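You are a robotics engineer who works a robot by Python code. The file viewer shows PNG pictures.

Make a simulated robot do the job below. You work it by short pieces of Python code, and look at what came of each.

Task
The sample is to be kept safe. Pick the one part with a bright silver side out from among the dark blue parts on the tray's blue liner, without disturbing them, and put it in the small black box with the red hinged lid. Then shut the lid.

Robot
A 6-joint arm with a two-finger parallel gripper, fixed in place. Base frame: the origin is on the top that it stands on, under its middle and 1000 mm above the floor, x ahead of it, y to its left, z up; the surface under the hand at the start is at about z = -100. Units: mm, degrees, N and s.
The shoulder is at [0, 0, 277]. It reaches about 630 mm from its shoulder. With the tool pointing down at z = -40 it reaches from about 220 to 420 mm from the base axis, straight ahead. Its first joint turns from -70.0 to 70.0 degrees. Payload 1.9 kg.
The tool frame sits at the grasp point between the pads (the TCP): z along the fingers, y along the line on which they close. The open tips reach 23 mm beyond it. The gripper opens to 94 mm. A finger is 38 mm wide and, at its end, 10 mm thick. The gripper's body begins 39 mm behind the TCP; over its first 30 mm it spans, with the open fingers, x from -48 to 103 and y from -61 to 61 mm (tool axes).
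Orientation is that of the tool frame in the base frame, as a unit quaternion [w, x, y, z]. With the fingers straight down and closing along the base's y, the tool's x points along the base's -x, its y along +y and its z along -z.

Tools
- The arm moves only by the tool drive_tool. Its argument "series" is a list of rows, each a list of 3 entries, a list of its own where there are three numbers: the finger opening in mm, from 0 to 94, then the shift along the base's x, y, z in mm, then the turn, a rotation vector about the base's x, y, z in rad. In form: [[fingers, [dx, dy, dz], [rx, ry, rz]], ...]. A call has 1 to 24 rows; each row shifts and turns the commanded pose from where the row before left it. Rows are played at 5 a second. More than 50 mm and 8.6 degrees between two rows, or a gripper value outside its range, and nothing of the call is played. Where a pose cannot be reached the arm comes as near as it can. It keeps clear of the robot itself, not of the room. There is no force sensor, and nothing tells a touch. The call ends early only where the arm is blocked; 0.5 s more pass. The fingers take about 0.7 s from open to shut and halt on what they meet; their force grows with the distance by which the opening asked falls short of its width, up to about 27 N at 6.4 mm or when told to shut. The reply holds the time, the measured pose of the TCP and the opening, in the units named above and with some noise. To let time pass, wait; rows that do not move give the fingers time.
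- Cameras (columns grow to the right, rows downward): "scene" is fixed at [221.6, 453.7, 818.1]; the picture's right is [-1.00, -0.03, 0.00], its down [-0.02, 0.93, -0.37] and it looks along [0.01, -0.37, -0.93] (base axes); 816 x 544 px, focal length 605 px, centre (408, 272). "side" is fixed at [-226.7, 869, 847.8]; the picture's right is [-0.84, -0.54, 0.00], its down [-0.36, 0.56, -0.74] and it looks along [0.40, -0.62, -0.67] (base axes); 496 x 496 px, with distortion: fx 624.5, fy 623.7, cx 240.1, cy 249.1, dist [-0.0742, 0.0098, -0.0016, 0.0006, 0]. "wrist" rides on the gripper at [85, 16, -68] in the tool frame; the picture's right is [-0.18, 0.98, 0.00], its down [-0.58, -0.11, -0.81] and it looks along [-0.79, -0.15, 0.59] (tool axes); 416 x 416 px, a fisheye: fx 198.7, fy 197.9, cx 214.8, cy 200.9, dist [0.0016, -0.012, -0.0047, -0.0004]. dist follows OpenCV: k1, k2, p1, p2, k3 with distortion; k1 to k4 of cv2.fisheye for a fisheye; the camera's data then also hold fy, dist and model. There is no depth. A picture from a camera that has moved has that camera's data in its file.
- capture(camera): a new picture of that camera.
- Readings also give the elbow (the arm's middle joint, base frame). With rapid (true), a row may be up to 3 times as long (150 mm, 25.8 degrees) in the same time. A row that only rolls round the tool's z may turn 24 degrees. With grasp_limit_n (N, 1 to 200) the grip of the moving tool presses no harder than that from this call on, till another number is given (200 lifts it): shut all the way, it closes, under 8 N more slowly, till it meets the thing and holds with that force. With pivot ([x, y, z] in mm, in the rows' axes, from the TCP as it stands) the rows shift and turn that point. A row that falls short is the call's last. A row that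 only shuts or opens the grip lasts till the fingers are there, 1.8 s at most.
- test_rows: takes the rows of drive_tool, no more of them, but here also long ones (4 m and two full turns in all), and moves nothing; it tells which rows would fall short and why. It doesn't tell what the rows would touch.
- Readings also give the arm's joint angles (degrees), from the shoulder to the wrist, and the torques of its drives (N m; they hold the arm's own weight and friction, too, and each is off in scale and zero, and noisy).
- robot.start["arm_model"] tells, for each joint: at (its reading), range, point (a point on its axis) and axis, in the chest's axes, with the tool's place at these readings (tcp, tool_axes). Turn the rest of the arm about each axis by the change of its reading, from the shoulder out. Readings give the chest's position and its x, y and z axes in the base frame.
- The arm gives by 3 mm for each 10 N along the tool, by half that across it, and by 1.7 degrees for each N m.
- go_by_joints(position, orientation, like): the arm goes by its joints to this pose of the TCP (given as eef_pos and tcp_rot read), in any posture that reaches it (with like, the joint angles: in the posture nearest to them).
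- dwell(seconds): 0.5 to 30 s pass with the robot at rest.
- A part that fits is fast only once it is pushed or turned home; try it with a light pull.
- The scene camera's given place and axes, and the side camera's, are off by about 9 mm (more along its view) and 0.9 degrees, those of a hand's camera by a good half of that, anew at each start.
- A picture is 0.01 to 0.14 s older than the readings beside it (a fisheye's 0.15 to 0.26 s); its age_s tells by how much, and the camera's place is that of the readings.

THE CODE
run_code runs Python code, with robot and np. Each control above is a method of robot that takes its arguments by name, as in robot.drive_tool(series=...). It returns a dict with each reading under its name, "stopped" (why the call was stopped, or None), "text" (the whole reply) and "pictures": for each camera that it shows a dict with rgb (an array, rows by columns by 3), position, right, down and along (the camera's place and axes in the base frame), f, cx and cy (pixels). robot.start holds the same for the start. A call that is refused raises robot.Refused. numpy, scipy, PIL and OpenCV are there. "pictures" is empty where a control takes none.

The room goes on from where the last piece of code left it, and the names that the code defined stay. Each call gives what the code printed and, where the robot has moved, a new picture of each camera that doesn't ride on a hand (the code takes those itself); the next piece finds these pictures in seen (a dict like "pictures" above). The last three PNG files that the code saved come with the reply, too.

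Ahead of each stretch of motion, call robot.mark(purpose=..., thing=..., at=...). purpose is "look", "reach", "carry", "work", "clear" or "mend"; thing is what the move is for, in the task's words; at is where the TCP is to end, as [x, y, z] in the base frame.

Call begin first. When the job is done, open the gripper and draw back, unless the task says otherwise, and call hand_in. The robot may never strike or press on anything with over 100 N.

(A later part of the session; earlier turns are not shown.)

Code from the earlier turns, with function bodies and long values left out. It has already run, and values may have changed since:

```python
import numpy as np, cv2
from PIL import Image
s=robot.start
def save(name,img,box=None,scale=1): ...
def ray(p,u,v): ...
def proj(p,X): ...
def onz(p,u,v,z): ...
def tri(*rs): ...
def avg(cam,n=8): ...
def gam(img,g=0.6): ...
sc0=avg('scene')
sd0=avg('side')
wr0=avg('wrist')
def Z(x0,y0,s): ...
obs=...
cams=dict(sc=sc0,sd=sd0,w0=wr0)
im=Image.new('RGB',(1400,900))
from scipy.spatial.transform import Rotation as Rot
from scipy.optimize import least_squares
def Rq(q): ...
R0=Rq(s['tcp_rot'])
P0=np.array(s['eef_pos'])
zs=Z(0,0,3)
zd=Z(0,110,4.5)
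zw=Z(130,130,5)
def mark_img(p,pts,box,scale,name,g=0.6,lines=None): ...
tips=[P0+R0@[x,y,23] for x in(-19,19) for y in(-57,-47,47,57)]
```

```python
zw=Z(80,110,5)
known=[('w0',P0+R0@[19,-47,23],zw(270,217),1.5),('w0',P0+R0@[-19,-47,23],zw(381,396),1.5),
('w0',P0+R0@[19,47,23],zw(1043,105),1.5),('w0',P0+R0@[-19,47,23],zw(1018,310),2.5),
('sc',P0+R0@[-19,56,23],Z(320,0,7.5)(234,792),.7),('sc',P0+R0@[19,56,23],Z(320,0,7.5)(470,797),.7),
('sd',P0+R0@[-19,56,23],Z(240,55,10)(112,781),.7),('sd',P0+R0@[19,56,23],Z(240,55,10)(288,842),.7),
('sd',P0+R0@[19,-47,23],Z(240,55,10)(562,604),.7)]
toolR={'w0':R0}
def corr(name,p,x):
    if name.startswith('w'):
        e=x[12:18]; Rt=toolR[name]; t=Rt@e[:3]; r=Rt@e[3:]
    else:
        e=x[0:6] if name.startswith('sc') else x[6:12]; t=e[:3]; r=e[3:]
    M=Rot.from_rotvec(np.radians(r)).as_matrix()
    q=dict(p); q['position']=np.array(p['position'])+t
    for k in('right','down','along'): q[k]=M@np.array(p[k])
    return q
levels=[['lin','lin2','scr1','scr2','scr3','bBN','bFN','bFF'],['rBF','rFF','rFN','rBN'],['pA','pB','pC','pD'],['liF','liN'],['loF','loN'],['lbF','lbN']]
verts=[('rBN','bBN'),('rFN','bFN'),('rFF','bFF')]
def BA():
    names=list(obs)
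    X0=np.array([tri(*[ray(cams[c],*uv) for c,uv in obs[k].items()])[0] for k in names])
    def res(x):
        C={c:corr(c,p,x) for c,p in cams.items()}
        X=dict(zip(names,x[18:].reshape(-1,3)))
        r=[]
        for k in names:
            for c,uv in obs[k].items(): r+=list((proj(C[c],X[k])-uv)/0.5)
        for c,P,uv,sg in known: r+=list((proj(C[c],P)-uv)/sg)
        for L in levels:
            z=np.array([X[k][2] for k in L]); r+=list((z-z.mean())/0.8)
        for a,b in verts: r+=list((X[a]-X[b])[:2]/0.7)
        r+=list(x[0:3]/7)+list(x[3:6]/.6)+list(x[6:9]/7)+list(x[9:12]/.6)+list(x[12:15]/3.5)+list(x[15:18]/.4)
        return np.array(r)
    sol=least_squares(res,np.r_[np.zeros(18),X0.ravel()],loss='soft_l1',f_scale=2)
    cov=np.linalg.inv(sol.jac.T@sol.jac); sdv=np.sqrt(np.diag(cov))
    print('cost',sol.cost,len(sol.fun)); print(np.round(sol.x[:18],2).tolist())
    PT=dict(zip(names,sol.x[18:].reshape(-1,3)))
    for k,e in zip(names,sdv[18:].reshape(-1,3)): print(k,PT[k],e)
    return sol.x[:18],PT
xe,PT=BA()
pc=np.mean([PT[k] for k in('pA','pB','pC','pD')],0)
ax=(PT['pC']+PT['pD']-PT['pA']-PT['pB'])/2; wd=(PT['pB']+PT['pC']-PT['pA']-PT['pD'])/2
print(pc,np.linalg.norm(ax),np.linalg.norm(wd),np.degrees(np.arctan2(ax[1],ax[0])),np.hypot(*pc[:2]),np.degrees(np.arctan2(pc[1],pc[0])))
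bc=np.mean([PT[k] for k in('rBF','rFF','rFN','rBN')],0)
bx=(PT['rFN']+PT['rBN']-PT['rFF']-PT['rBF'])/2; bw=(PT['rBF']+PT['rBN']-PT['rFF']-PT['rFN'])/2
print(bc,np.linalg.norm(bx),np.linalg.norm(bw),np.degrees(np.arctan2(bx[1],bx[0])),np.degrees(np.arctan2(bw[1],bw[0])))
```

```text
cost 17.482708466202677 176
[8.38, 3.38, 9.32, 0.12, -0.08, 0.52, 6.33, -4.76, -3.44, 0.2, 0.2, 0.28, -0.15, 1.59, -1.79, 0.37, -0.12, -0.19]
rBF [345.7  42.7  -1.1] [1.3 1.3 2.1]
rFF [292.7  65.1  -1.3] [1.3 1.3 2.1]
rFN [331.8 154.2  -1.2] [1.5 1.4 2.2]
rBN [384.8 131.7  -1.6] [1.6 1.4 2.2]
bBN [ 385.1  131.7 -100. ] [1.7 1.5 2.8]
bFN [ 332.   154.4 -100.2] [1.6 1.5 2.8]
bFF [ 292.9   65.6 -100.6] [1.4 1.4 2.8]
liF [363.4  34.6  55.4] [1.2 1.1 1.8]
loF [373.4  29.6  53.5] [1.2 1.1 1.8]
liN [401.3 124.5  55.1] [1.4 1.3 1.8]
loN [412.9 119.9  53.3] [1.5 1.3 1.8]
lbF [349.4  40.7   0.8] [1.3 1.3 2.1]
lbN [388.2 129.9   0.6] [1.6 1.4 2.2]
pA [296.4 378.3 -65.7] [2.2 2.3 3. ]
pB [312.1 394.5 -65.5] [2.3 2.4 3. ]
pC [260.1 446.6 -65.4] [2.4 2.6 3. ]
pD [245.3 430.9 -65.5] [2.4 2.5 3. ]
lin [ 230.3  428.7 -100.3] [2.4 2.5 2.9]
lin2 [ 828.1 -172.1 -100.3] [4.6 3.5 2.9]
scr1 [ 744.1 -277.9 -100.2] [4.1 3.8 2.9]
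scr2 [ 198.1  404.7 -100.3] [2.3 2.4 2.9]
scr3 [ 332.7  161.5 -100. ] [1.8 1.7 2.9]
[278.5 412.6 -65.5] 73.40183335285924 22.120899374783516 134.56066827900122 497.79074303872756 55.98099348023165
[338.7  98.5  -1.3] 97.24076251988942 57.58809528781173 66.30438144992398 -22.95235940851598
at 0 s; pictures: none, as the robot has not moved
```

```python
SC=corr('sc',sc0,xe); SD=corr('sd',sd0,xe)
zs=Z(220,330,4.5)
a_=ax/np.linalg.norm(ax); a_[2]=0; n_=np.array([a_[1],-a_[0],0])
for nm,uv in dict(n1=(425,293),n2=(373,342),n3=(525,510),n4=(572,460),m1=(497,740),m2=(440,796)).items():
    X=onz(SC,*zs(*uv),-65.5); print(nm,X,'along',round((X-pc)@a_,1),'out',round((X-pc)@n_,1))
# drawer wall
for z in(-100,-80,-60):
    print(z,[round((onz(SC,*zs(*uv),z)-pc)@a_,1) for uv in[(900,812),(930,830),(960,855)]],[round((onz(SD,*Z(60,300,6)(*uv),z)-pc)@a_,1) for uv in[(600,762),(600,785),(600,810)]])
am=s['arm_model']
def FK(q):
    R=np.eye(3);t=np.zeros(3)
    for i in range(7):
        a=np.array(am['axis'][i]); 
        if np.linalg.norm(a)<.5: continue
        a=a/np.linalg.norm(a); p=np.array(am['point'][i])
        Ri=Rot.from_rotvec(a*np.radians(q[i]-am['at'][i])).as_matrix()
        t=t+R@(p-Ri@p); R=R@Ri
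    return R@np.array(am['tcp'])+t+np.array([0,0,277.5]), R@np.array(am['tool_axes']).T
idx=[0,1,3,4,5,6]
def IK(P,R,q0):
    q0=np.array(q0,float)
    def f(x):
        q=q0.copy();q[idx]=x;p,r=FK(q)
        return np.r_[p-P,200*Rot.from_matrix(r@R.T).as_rotvec(),1e-3*(x-q0[idx])]
    so=least_squares(f,q0[idx]); q=q0.copy(); q[idx]=so.x
    return q,np.linalg.norm(so.fun[:6])
def Rtool(az,tilt):
    a=np.radians(az);t=np.radians(tilt)
    n=np.array([np.cos(a),np.sin(a),0]); y=np.array([-n[1],n[0],0]); z=np.sin(t)*n-np.cos(t)*np.array([0,0,1.])
    return np.c_[np.cross(y,z),y,z]
for th in(26,28,30,32,35):
    R=Rtool(44.6,th)
    corner=pc-6*n_+[0,0,-14]
    P=corner-R@[19,0,23]
    print(th,P)
    q=[-58,60,0,40,0,30,0]
    for d in(0,20,50,80):
        q,e=IK(P-d*R[:,2],R,q); print('   back',d,q,round(e,2))
    q=[-58,60,0,40,0,30,0]
    for d in(30,60,100):
        q,e=IK(P+[0,0,d],R,q); print('   up',d,q,round(e,2))
```

```text
n1 [374.7 307.1 -65.5] along -142.7 out -5.5
n2 [390.1 323.4 -65.5] along -141.9 out 17.0
n3 [336.7 374.3 -65.5] along -68.2 out 14.6
n4 [322.9 358.3 -65.5] along -69.9 out -6.4
m1 [340.  442.9 -65.5] along -21.5 out 65.1
m2 [356.1 459.6 -65.5] along -21.0 out 88.2
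-100 [np.float64(78.0), np.float64(88.2), np.float64(100.0)] [np.float64(71.8), np.float64(79.4), np.float64(87.5)]
-80 [np.float64(77.7), np.float64(87.8), np.float64(99.2)] [np.float64(84.5), np.float64(91.9), np.float64(99.8)]
-60 [np.float64(77.4), np.float64(87.3), np.float64(98.5)] [np.float64(97.2), np.float64(104.5), np.float64(112.2)]
26 [279.2 413.3 -50.5]
   back 0 [-57.9 107.2   0.   12.3 -20.6  41.2   9.5] 0.22
   back 20 [-58.2  92.8   0.   41.1 -22.6  24.9  21.2] 0.0
   back 50 [-58.6  82.8   0.   57.7 -28.1  17.7  31.1] 0.0
   back 80 [-59.1  74.8   0.   69.3 -34.6  14.2  40. ] 0.0
   up 30 [-57.9  92.9   0.   36.8 -21.1  29.5  16.8] 0.0
   up 60 [-57.9  85.3   0.   45.8 -21.4  28.   17.9] 0.0
   up 100 [-57.9  77.2   0.   52.8 -21.1  29.2  17. ] 0.0
28 [278.5 412.6 -50.3]
   back 0 [-58.1 100.8   0.   28.2 -22.5  28.4  18.8] 0.0
   back 20 [-58.4  91.4   0.   45.9 -27.9  19.3  29.5] 0.0
   back 50 [-58.9  81.9   0.   61.6 -39.3  13.1  44.8] 0.0
   back 80 [-59.4  74.1   0.   73.  -53.2  10.3  60.9] 0.0
   up 30 [-58.1  91.1   0.   42.1 -24.3  23.6  23.2] 0.0
   up 60 [-58.1  84.    0.   50.  -24.8  22.7  24.2] 0.0
   up 100 [-58.1  76.    0.   56.7 -24.   24.3  22.6] 0.0
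30 [277.8 411.9 -50.1]
   back 0 [ -58.3   98.4    0.    34.9  163.8  -21.6 -142. ] 0.0
   back 20 [ -58.6   90.3    0.    50.   149.8  -14.5 -130.9] 0.0
   back 50 [ -59.1   81.3    0.    65.   124.6   -9.8 -107.3] 0.0
   back 80 [-59.7  73.6   0.   76.3  99.4  -8.7 -81.9] 0.0
   up 30 [-58.3  89.9   0.   46.4 -30.1  18.5  31.9] 0.0
   up 60 [-58.3  82.9   0.   53.7 -30.7  18.   32.7] 0.0
   up 100 [-58.3  75.    0.   60.1 -28.8  19.7  29.9] 0.0
32 [277.  411.1 -49.9]
   back 0 [ -58.5   97.     0.    39.7  152.7  -16.3 -133.4] 0.0
   back 20 [ -58.8   89.5    0.    53.5  130.4  -10.9 -113.1] 0.0
   back 50 [-59.4  80.8   0.   68.   92.5  -9.  -75.4] 0.0
   back 80 [-60.1  73.3   0.   79.3  68.4 -10.3 -49.7] 0.0
   up 30 [ -58.5   88.9    0.    50.   146.7  -14.1 -128.4] 0.0
   up 60 [ -58.5   82.1    0.    57.   146.1  -14.  -127.9] 0.0
   up 100 [ -58.5   74.2    0.    63.2  150.8  -15.6 -131.9] 0.0
35 [275.9 410.1 -49.8]
   back 0 [ -58.8   95.5    0.    45.3  124.4  -11.  -107.6] 0.0
   back 20 [-59.2  88.7   0.   58.   87.3  -9.6 -70.3] 0.0
   back 50 [-59.9  80.4   0.   72.1  56.5 -12.5 -37.1] 0.0
   back 80 [-60.6  73.2   0.   83.3  45.4 -16.  -23.3] 0.0
   up 30 [-58.8  87.9   0.   54.7 114.7 -10.1 -98.2] 0.0
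   up 60 [-58.8  81.2   0.   61.3 114.8 -10.1 -98.3] 0.0
   up 100 [ -58.8   73.3    0.    67.4  125.1  -11.1 -108.2] 0.0
at 0 s; pictures: none, as the robot has not moved
```

```python
from scipy.spatial.transform import Slerp
from math import comb
def bez(ps,t):
    n=len(ps)-1; return sum(comb(n,i)*(1-t)**(n-i)*t**i*np.array(p,float) for i,p in enumerate(ps))
def ease(t): return t*t*(3-2*t)
def rows_from(P,R,poses):
    rows=[]
    for g,p,r in poses:
        rows.append([float(g),[float(v) for v in p-P],[float(v) for v in Rot.from_matrix(r@R.T).as_rotvec()]]); P,R=p,r
    return rows
def info(rows): print(len(rows),'rows; max step',max(np.linalg.norm(r[1]) for r in rows).round(1),'max turn',np.degrees(max(np.linalg.norm(r[2]) for r in rows)).round(1))
def slerp(Ra,Rb,t): return Rot.from_rotvec(t*Rot.from_matrix(Rb@Ra.T).as_rotvec()).as_matrix()@Ra
cmdP,cmdR=P0.copy(),R0.copy()
TH=29
Rg=Rtool(44.6,TH); Pg=pc-6*n_+[0,0,-14]-Rg@[19,0,23]
Ppre=Pg+[0,0,65]
N=18
poses=[]
for i in range(1,N+1):
    t=ease(i/N)
    poses.append((94-4*t,bez([cmdP,[310,130,230],[290,395,140],Ppre],t),Rtool(44.6*t,TH*t**1.5)))
rows=rows_from(cmdP,cmdR,poses); info(rows)
q=s['joint angles']
for g,p,r in poses:
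    q,e=IK(p,r,q); print(p,q,round(e,1))
print(robot.test_rows(series=rows)['text'])
print(tri(ray(SC,690,340),ray(SD,290,175)))
```

```text
18 rows; max step 50.3 max turn 4.6
[297.3 -44.5 243.4] [  8.5  22.4   0.  102.5 -17.5  64.5 -26.4] 0.0
[298.2 -30.6 242.1] [  5.9  22.3   0.  103.2 -17.2  63.7 -24.7] 0.0
[299.4  -8.2 239.5] [  1.6  22.3   0.  104.  -16.7  62.2 -21.7] 0.0
[300.4  22.  235. ] [ -4.2  22.7   0.  104.7 -16.   59.9 -17.6] 0.0
[301.1  59.1 228.1] [-11.2  24.    0.  104.8 -15.3  57.  -12.3] 0.0
[301.2 101.6 218.4] [-18.9  26.5   0.  103.8 -14.9  53.6  -6.4] 0.0
[300.5 147.9 205.6] [-26.8  30.3   0.  101.2 -14.8  50.1  -0.2] 0.0
[299.  195.5 189.8] [-34.2  35.4   0.   96.8 -15.5  46.9   5.7] 0.0
[296.9 242.2 171.1] [-40.6  41.6   0.   90.9 -16.7  44.1  10.7] 0.0
[294.2 285.6 150.1] [-45.9  48.3   0.   83.9 -18.2  41.7  14.7] 0.0
[291.3 323.6 127.5] [-50.1  55.2   0.   76.5 -19.9  39.5  17.7] 0.0
[288.3 354.7 104.4] [-53.2  61.8   0.   69.3 -21.4  37.1  19.8] 0.0
[285.4 378.3  81.6] [-55.4  67.9   0.   63.1 -22.7  34.3  21.4] 0.0
[282.9 394.5  60.4] [-56.8  73.1   0.   58.4 -23.8  30.9  22.8] 0.0
[280.9 404.5  42. ] [-57.6  77.1   0.   55.4 -24.7  27.3  24.3] 0.0
[279.4 409.6  27.6] [-58.   80.    0.   53.8 -25.8  23.8  25.9] 0.0
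[278.4 411.7  18.1] [-58.2  81.8   0.   53.1 -26.8  21.3  27.4] 0.0
[278.1 412.2  14.8] [-58.2  82.4   0.   52.9 -27.3  20.4  28. ] 0.0
every row is in reach
(array([ 47.5, 347.6, 433.5]), [2.3, 2.3])
at 0 s; pictures: scene, side
```

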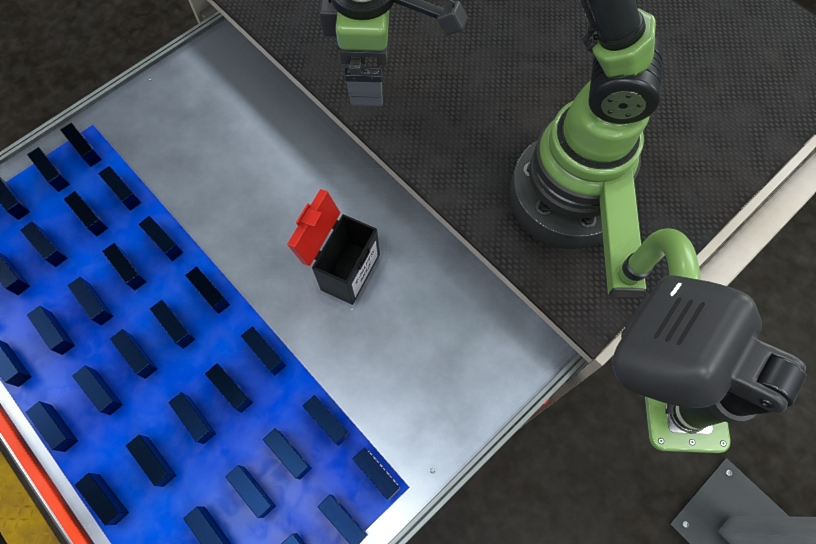

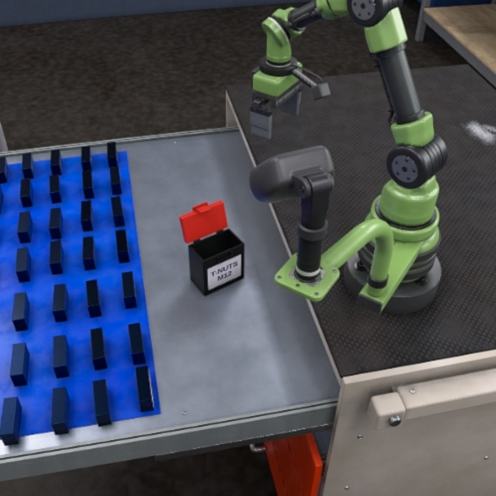

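```python
N=20
poses=[]
for i in range(1,N+1):
    t=ease(i/N)
    poses.append((94-4*t,bez([cmdP,[310,130,230],[290,395,140],Ppre],t),Rtool(44.6*t,TH*t**1.5)))
def go(poses,**kw):
    global cmdP,cmdR,last
    rows=rows_from(cmdP,cmdR,poses); info(rows)
    last=robot.drive_tool(series=rows,**kw)
    cmdP,cmdR=np.array(poses[-1][1],float),poses[-1][2]
    print('stopped',last['stopped'],'t',last['time_s'],'pos',last['eef_pos'],'err',np.array(last['eef_pos'])-cmdP,'rot err',np.degrees(Rot.from_matrix(Rq(last['tcp_rot'])@cmdR.T).as_rotvec()),'open',last['opening'])
    print(last['joint angles'],last['joint torques'])
    return last
robot.mark(purpose='reach',thing='the part with a bright silver side',at=[float(v) for v in Pg])
r1=go(poses)
wr1=avg('wrist'); sc1=avg('scene'); sd1=avg('side')
P1=np.array(r1['eef_pos']);R1=Rq(r1['tcp_rot'])
toolR['w1']=R1
W1=corr('w1',wr1,xe)
top=[PT[k] for k in('pA','pB','pC','pD')]; bot=[np.r_[p[:2],-100] for p in top]
save('a.png',gam(wr1['rgb'],.8),None,2.4)
mark_img(W1,top+bot,(110,10,310,170),6,'b.png')
```

```text
20 rows; max step 45.4 max turn 4.1
stopped None t 4.5 pos [276.7, 411.4, 15.3] err [-1.4 -0.8  0.5] rot err [ 0.  -0.2  0.1] open 90.7
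[-58.3, 81.6, 0.0, 54.5, -28.6, 19.4, 29.7] [-0.08, -8.46, -0.09, -2.48, -0.19, -0.43, 0.06]
at 4 s; pictures: scene, side, a.png, b.png
```

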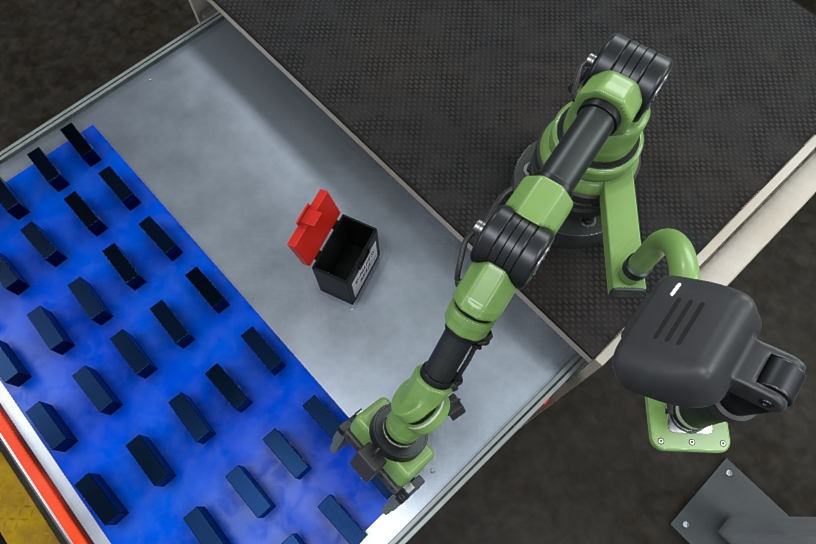

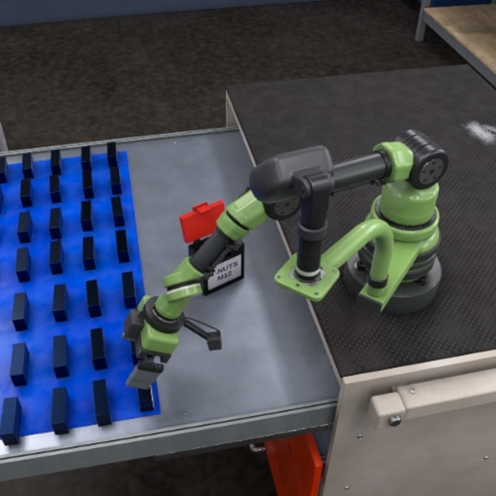

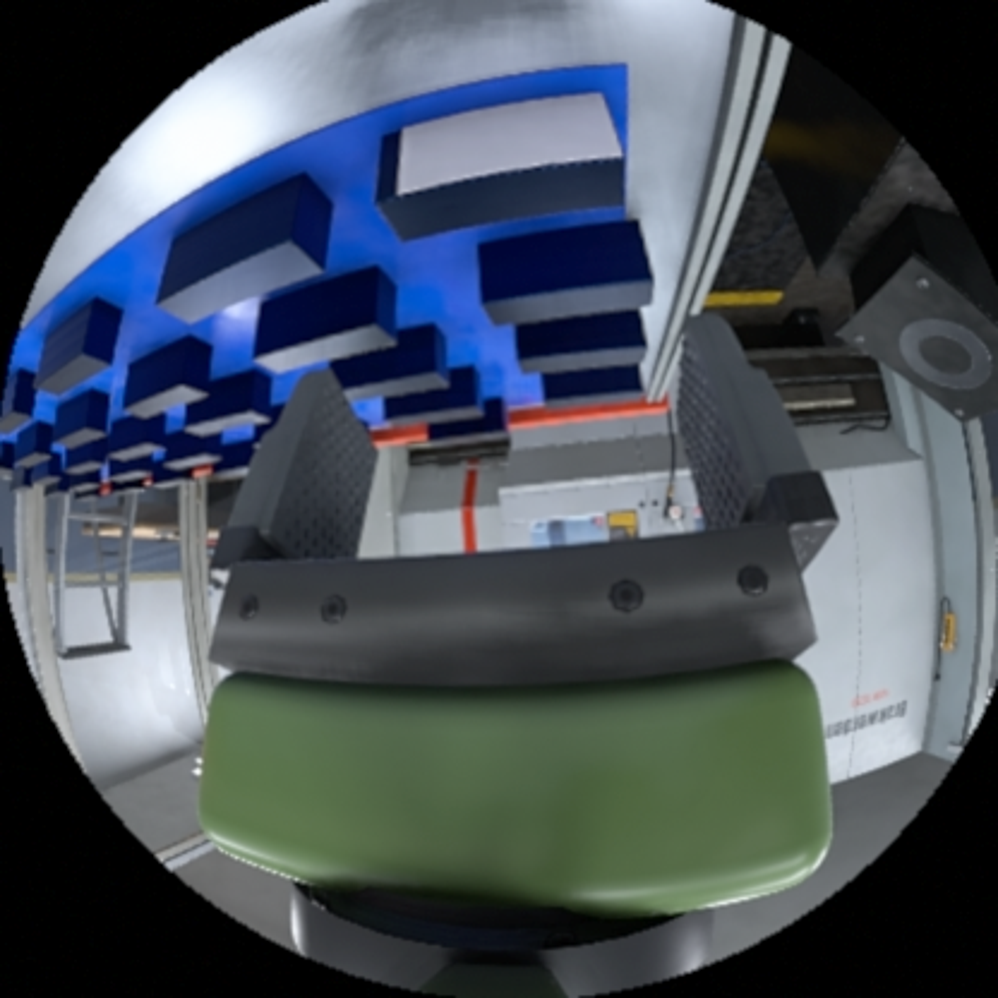

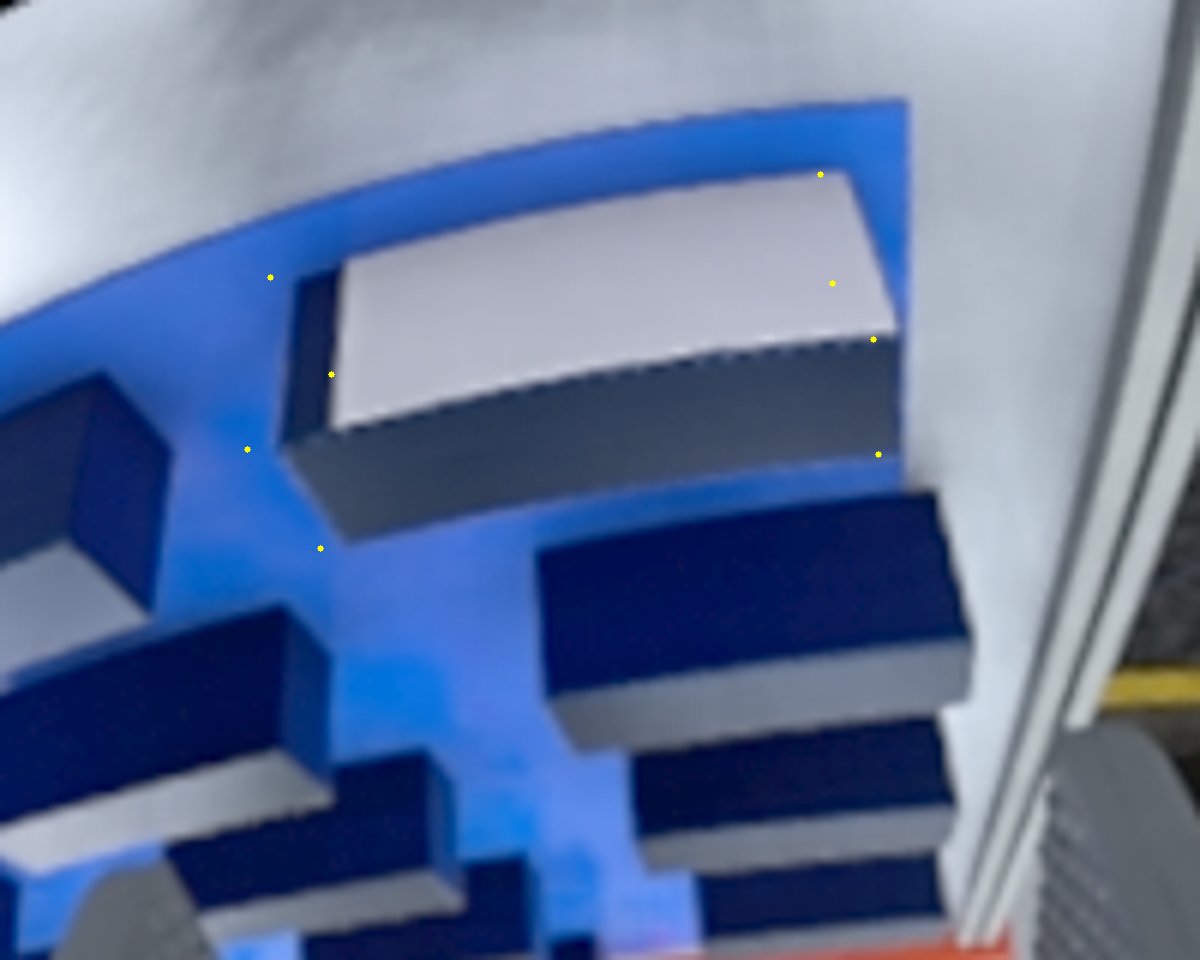

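```python
cams['w1']=wr1
zw=Z(110,10,6)
for k,uv in dict(pA=(279,450),pB=(347,547),pC=(902,457),pD=(898,333),lin=(908,98)).items(): obs[k]['w1']=zw(*uv)
zd=Z(115,355,14); zs=Z(220,330,4.5)
obs['pDb']=dict(w1=zw(846,170),sd=zd(548,771))
obs['n3']=dict(w1=zw(150,615),sc=zs(525,510),sd=Z(60,300,6)(431,324))
obs['n4']=dict(w1=zw(68,540),sc=zs(572,460),sd=Z(60,300,6)(501,313))
obs['m1']=dict(w1=zw(548,697),sc=zs(497,740),sd=Z(60,300,6)(273,476))
obs['m2']=dict(w1=zw(578,752),sc=zs(440,796),sd=Z(60,300,6)(196,487))
levels[0].append('pDb'); levels[2]+=['n3','n4','m1','m2']; verts.append(('pD','pDb'))
xe,PT=BA()
def partpose():
    pc=np.mean([PT[k] for k in('pA','pB','pC','pD')],0)
    ax=(PT['pC']+PT['pD']-PT['pA']-PT['pB'])/2; wd=(PT['pB']+PT['pC']-PT['pA']-PT['pD'])/2
    print(pc,np.linalg.norm(ax),np.linalg.norm(wd),np.degrees(np.arctan2(ax[1],ax[0]))); return pc,ax
pc,ax=partpose()
SC=corr('sc',sc1,xe); SD=corr('sd',sd1,xe); W1=corr('w1',wr1,xe)
h=r1['opening']/2
tips=[P1+R1@[x,y,23] for x in(-19,19) for y in(-h-10,-h,h,h+10)]
mark_img(SD,tips,(110,300,230,420),8,'a.png')
mark_img(SC,tips,(320,390,450,530),7,'b.png')
top=[PT[k] for k in('pA','pB','pC','pD')]; bot=[np.r_[p[:2],-100] for p in top]
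mark_img(W1,tips+top+bot,(80,20,360,240),4.5,'c.png')
```

```text
cost 23.550279826436935 221
[6.15, 6.97, 13.65, 0.08, -0.1, 0.72, 0.2, -0.57, -0.74, 0.16, 0.16, 0.45, 0.57, 1.43, -2.25, 0.36, -0.18, -0.26]
rBF [346.   43.3  -2.4] [1.1 1.  1.4]
rFF [292.6  65.7  -2.6] [1.  0.9 1.3]
rFN [331.6 155.5  -2.5] [1.1 0.8 1.3]
rBN [385.1 133.   -2.9] [1.2 0.9 1.3]
bBN [ 385.4  133.  -101.7] [1.3 0.9 1.5]
bFN [ 331.9  155.7 -101.9] [1.2 0.9 1.5]
bFF [ 292.8   66.1 -102.3] [1.1 0.9 1.5]
liF [363.9  35.1  54.3] [1.  0.9 1.2]
loF [373.9  30.1  52.5] [1.  0.9 1.2]
liN [401.8 125.7  54. ] [1.1 0.9 1.2]
loN [413.5 121.1  52.3] [1.1 0.9 1.3]
lbF [349.7  41.2  -0.5] [1.1 1.  1.4]
lbN [388.5 131.1  -0.8] [1.2 0.9 1.4]
pA [295.1 381.5 -66.1] [1.2 0.9 1.1]
pB [311.  397.7 -66.1] [1.3 0.9 1.1]
pC [258.6 449.8 -66.1] [1.1 1.2 1.1]
pD [243.3 433.4 -67. ] [1.  1.1 1.1]
lin [ 228.6  431.2 -102.2] [1.  1.1 1.3]
lin2 [ 832.6 -171.7 -102.1] [3.3 2.4 1.5]
scr1 [ 748.4 -278.4 -101.9] [3.  2.9 1.5]
scr2 [ 196.2  407.2 -102. ] [1.1 1.2 1.5]
scr3 [ 332.5  162.8 -101.7] [1.3 1.1 1.5]
pDb [ 243.   433.4 -101.5] [1.1 1.1 1.3]
n3 [336.2 377.  -66.2] [1.3 0.9 1.1]
n4 [321.9 361.2 -66.6] [1.3 0.8 1.1]
m1 [338.6 446.6 -66.8] [1.3 1.1 1.1]
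m2 [354.7 463.2 -66.7] [1.4 1.1 1.1]
[277.  415.6 -66.3] 73.57809309324551 22.50946427203291 135.0352951673767
at 4 s; pictures: a.png, b.png, c.png
```

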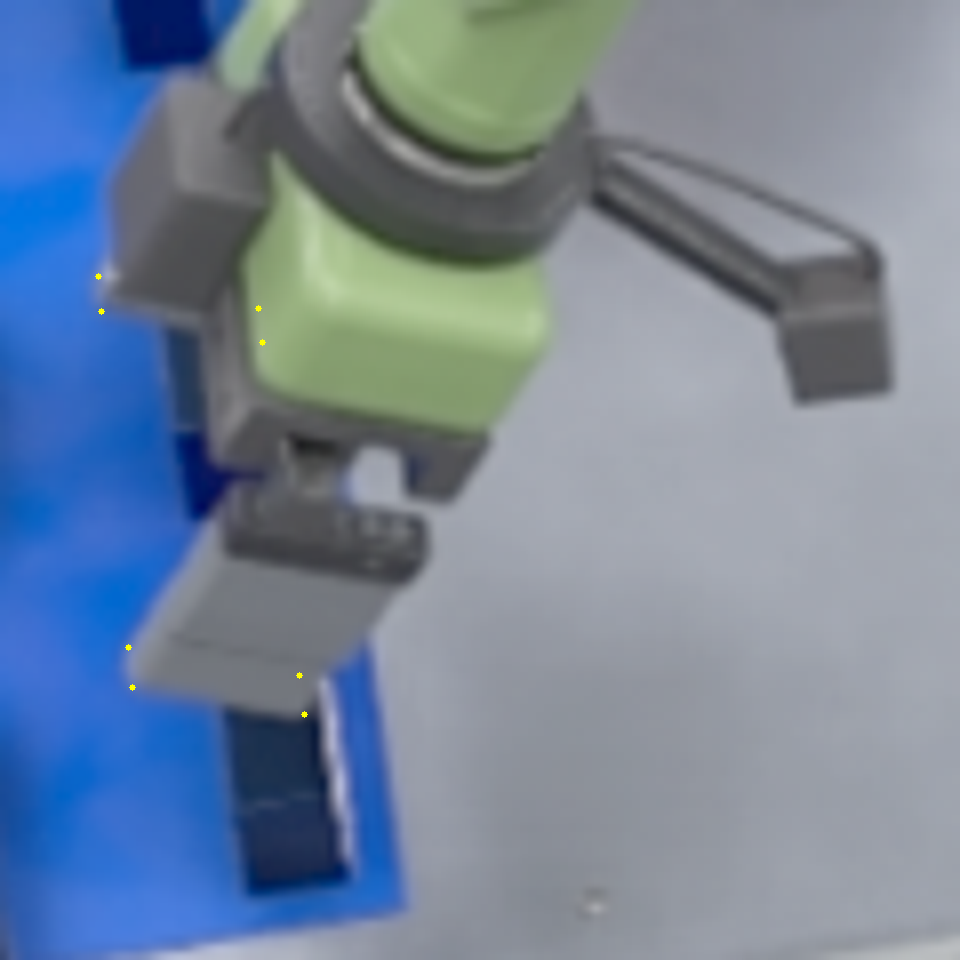

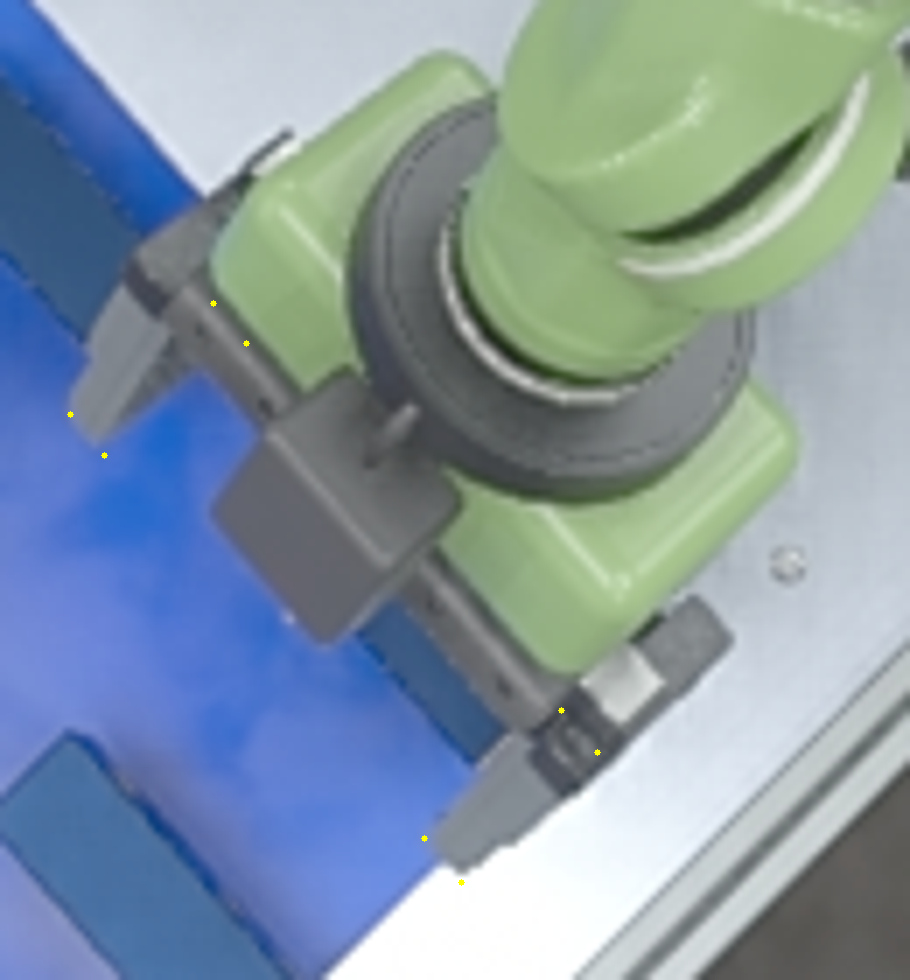

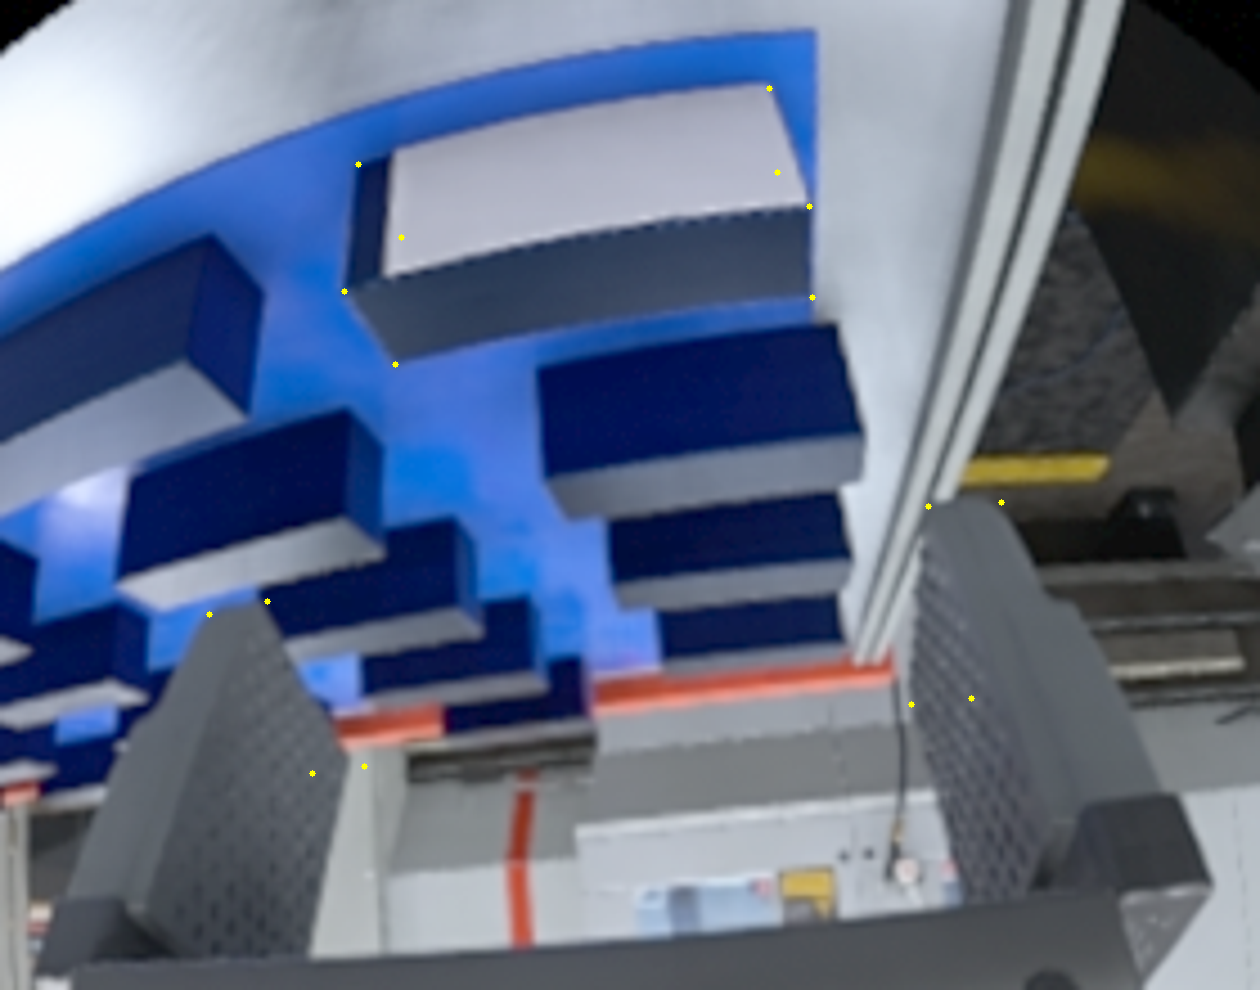

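```python
n_=np.array([np.cos(np.radians(45)),np.sin(np.radians(45)),0]); a_=np.array([-n_[1],n_[0],0])
Rg=Rtool(45,TH); Pg=pc-6*n_+[0,0,-15.5]-Rg@[19,0,23]
print(Pg,IK(Pg,Rg,r1['joint angles']))
N=7
A=cmdP.copy(); RA=cmdR
poses=[(90,bez([A,np.r_[Pg[:2],A[2]-20],Pg+[0,0,25],Pg],ease(i/N)),slerp(RA,Rg,ease(i/N))) for i in range(1,N+1)]
print(robot.test_rows(series=rows_from(cmdP,cmdR,poses))['text'])
robot.mark(purpose='reach',thing='the part with a bright silver side',at=[float(v) for v in Pg])
r2=go(poses)
wr2=avg('wrist',4); sd2=avg('side',4)
P2=np.array(r2['eef_pos']);R2=Rq(r2['tcp_rot']); toolR['w2']=R2
W2=corr('w2',wr2,xe)
bot=[np.r_[p[:2],-101.7] for p in top]
mark_img(W2,top+bot,(60,40,380,260),4,'a.png')
save('b.png',gam(sd2['rgb']),(110,320,230,430),8)
```

```text
[276.6 415.2 -52.5] (array([-58.5, 101.4,   0. ,  27.8, -23.5,  27. ,  20.3]), np.float64(9.99345155513206e-05))
every row is in reach
7 rows; max step 14.3 max turn 0.1
stopped None t 6.4 pos [275.4, 413.3, -51.3] err [-1.2 -1.9  1.2] rot err [-0.  -0.2  0. ] open 90.7
[-58.5, 99.3, 0.0, 32.7, -24.9, 23.9, 23.4] [0.47, -8.29, -0.11, -3.05, -0.03, -0.47, -0.02]
at 6 s; pictures: scene, side, a.png, b.png
```

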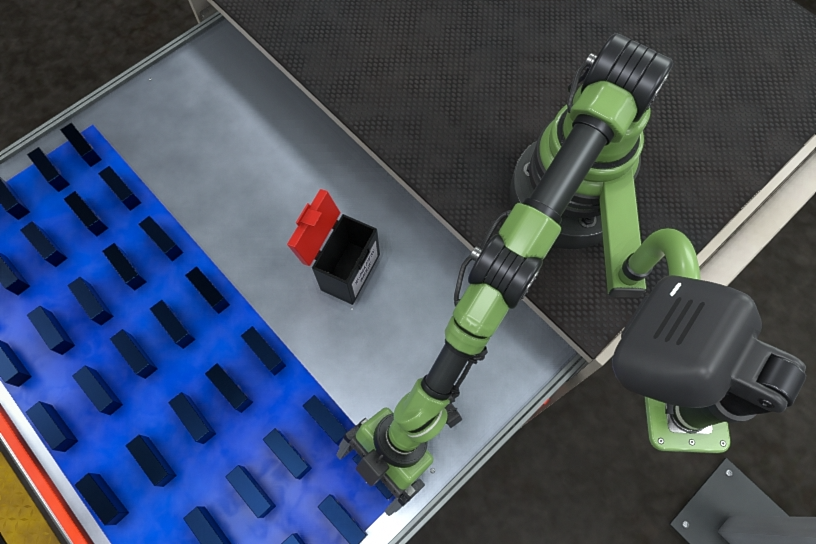

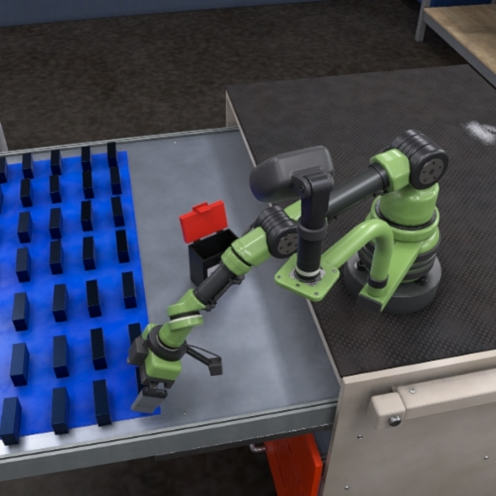

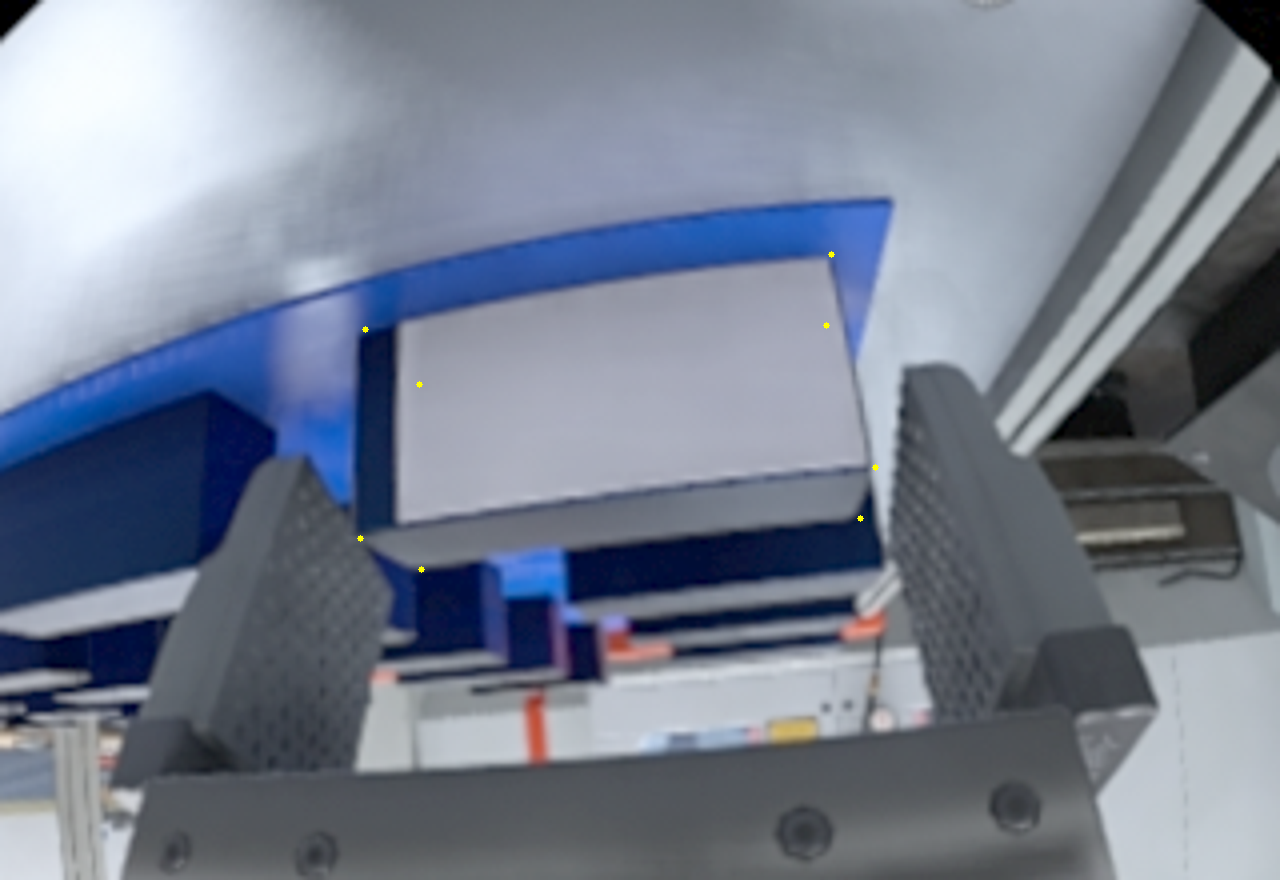

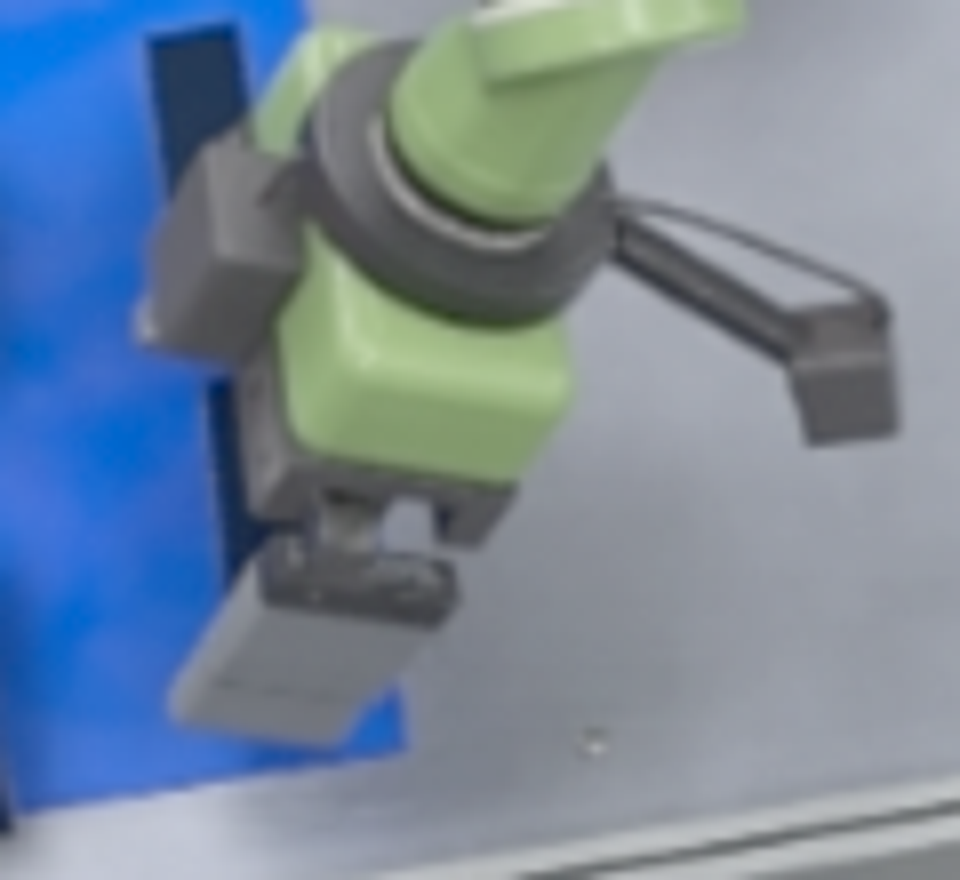

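```python
def boxpose():
    bc=np.mean([PT[k] for k in('rBF','rFF','rFN','rBN')],0)
    bx=(PT['rFN']+PT['rBN']-PT['rFF']-PT['rBF'])/2; bw=(PT['rBF']+PT['rBN']-PT['rFF']-PT['rFN'])/2
    print(bc,np.linalg.norm(bx),np.linalg.norm(bw),np.degrees(np.arctan2(bx[1],bx[0])),np.degrees(np.arctan2(bw[1],bw[0]))); return bc
bc=boxpose()
AZ=-23.3
u_=np.array([np.cos(np.radians(AZ)),np.sin(np.radians(AZ)),0]); v_=np.array([-u_[1],u_[0],0]); ez=np.array([0,0,1.])
for k in('liF','liN','loF','loN','lbF','lbN'): print(k,(PT[k]-bc)@u_,(PT[k]-bc)@v_,(PT[k]-bc)[2])
for tb in(29,20,10):
    print('tilt at box',tb)
    Pb=bc-4*u_+[0,0,70]
    q=r2['joint angles']
    for i in range(1,17):
        t=i/16
        p=bez([Pg,Pg+[0,0,130],Pb-45*u_+50*v_+[0,0,45],Pb],t); w=ease(t)
        r=Rtool(45+(AZ-45)*w,29+(tb-29)*w)
        q,e=IK(p,r,q); print(p,q,round(e,1))
```

```text
[338.8  99.4  -2.6] 97.88495201164278 57.98653709038139 66.47527708657923 -22.808377760600305
liF 48.403342857089875 -49.10198342456931 56.925961147651776
liN 47.38532459829363 49.12985523267286 56.60233507984339
loF 59.62863157423794 -49.72881450014192 55.06612746772014
loN 59.942533026136715 49.533792183278756 54.862734415639096
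lbF 33.00285825319951 -49.108541621508124 2.059406108436244
lbN 33.12094236237586 48.805312383471296 1.8266199538429
tilt at box 29
[277.  412.4 -29.2] [-58.4  92.7   0.   41.6 -27.2  21.6  27.7] 0.0
[278.3 404.3  -8.2] [-58.1  85.9   0.   52.  -33.7  18.5  37.5] 0.0
[280.2 391.7  10.7] [-57.5  79.9   0.   61.1 -43.1  16.7  50.4] 0.0
[282.7 375.1  27.4] [-56.8  74.6   0.   69.3 -54.2  16.1  65.2] 0.0
[285.9 355.2  42. ] [-55.7  69.8   0.   76.7 -65.1  16.6  79.7] 0.0
[289.5 332.6  54.4] [-54.4  65.6   0.   83.5 -74.1  17.9  92.2] 0.0
[293.5 308.   64.8] [-52.7  62.    0.   89.5 -80.7  19.5 102.3] 0.0
[297.8 282.   73.1] [-50.7  58.9   0.   94.8 -85.5  21.3 110.4] 0.0
[302.4 255.2  79.3] [-48.3  56.4   0.   99.4 -88.9  22.9 116.9] 0.0
[307.2 228.4  83.5] [-45.6  54.4   0.  103.2 -91.6  24.2 122.4] 0.0
[312.  202.1  85.7] [-42.5  53.1   0.  106.3 -94.   25.2 127.2] 0.0
[316.9 176.9  85.9] [-39.3  52.3   0.  108.8 -96.5  26.  131.5] 0.0
[321.7 153.6  84.2] [-36.   52.2   0.  110.5 -99.4  26.4 135.5] 0.0
[326.4 132.7  80.5] [ -32.7   52.6    0.   111.7 -103.    26.6  139.4] 0.0
[330.9 115.   74.9] [ -29.7   53.5    0.   112.3 -107.5   26.6  143.4] 0.0
[335.1 100.9  67.4] [ -27.    54.9    0.   112.5 -113.3   26.5  147.7] 0.0
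tilt at box 20
[277.  412.4 -29.2] [-58.4  92.8   0.   41.4 -26.9  21.8  27.3] 0.0
[278.3 404.3  -8.2] [-58.   86.    0.   51.4 -32.2  19.3  35.7] 0.0
[280.2 391.7  10.7] [-57.4  80.1   0.   60.1 -39.   18.   45.6] 0.0
[282.7 375.1  27.4] [-56.6  74.8   0.   67.8 -46.1  17.7  56.1] 0.0
[285.9 355.2  42. ] [-55.4  70.1   0.   74.8 -52.4  18.1  65.9] 0.0
[289.5 332.6  54.4] [-53.8  65.9   0.   81.1 -57.2  18.9  74.4] 0.0
[293.5 308.   64.8] [-51.9  62.1   0.   86.7 -60.6  19.8  81.4] 0.0
[297.8 282.   73.1] [-49.5  59.    0.   91.7 -62.8  20.7  87.2] 0.0
[302.4 255.2  79.3] [-46.7  56.3   0.   96.  -64.2  21.2  91.9] 0.0
[307.2 228.4  83.5] [-43.5  54.2   0.   99.6 -65.1  21.5  95.8] 0.0
[312.  202.1  85.7] [-40.1  52.7   0.  102.5 -65.9  21.5  99.1] 0.0
[316.9 176.9  85.9] [-36.5  51.8   0.  104.8 -66.8  21.2 102. ] 0.0
[321.7 153.6  84.2] [-32.8  51.5   0.  106.4 -68.2  20.5 104.6] 0.0
[326.4 132.7  80.5] [-29.4  51.8   0.  107.4 -70.3  19.7 107.3] 0.0
[330.9 115.   74.9] [-26.2  52.6   0.  107.9 -73.7  18.6 110.5] 0.0
[335.1 100.9  67.4] [-23.6  54.    0.  108.  -78.9  17.4 114.8] 0.0
tilt at box 10
[277.  412.4 -29.2] [-58.4  92.9   0.   41.2 -26.7  22.1  26.9] 0.0
[278.3 404.3  -8.2] [-58.   86.2   0.   50.8 -30.8  20.1  33.7] 0.0
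[280.2 391.7  10.7] [-57.3  80.3   0.   58.9 -35.1  19.5  40.9] 0.0
[282.7 375.1  27.4] [-56.4  75.1   0.   66.1 -38.8  19.9  47.6] 0.0
[285.9 355.2  42. ] [-55.   70.5   0.   72.4 -41.3  20.8  53.2] 0.0
[289.5 332.6  54.4] [-53.2  66.3   0.   78.1 -42.3  21.9  57.6] 0.0
[293.5 308.   64.8] [-50.9  62.6   0.   83.2 -42.2  22.9  60.8] 0.0
[297.8 282.   73.1] [-48.2  59.5   0.   87.7 -41.1  23.8  63. ] 0.0
[302.4 255.2  79.3] [-45.   56.8   0.   91.6 -39.4  24.5  64.4] 0.0
[307.2 228.4  83.5] [-41.3  54.7   0.   94.8 -37.3  24.8  64.9] 0.0
[312.  202.1  85.7] [-37.5  53.3   0.   97.5 -35.   24.8  64.8] 0.0
[316.9 176.9  85.9] [-33.4  52.4   0.   99.4 -32.8  24.5  64.1] 0.0
[321.7 153.6  84.2] [-29.5  52.1   0.  100.7 -30.7  24.   63. ] 0.0
[326.4 132.7  80.5] [-25.8  52.4   0.  101.4 -29.   23.3  61.7] 0.0
[330.9 115.   74.9] [-22.6  53.2   0.  101.7 -28.   22.2  60.4] 0.0
[335.1 100.9  67.4] [-20.   54.6   0.  101.5 -28.   20.8  59.4] 0.0
at 6 s; pictures: none, as the robot has not moved
```

```python
r3=go([(0,cmdP.copy(),cmdR)])
wr3=avg('wrist',4)
P3=np.array(r3['eef_pos']);R3=Rq(r3['tcp_rot']); toolR['w3']=R3
W3=corr('w3',wr3,xe)
mark_img(W3,top+bot,(60,40,380,260),4,'a.png')
```

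```text
1 rows; max step 0.0 max turn 0.0
stopped None t 7.4 pos [275.5, 413.3, -51.2] err [-1.1 -1.9  1.3] rot err [-0.  -0.2  0. ] open 74.7
[-58.5, 99.3, 0.0, 32.7, -25.0, 23.9, 23.4] [0.12, -8.52, -0.11, -3.0, -0.21, -0.35, 0.07]
at 7 s; pictures: scene, side, a.png
```

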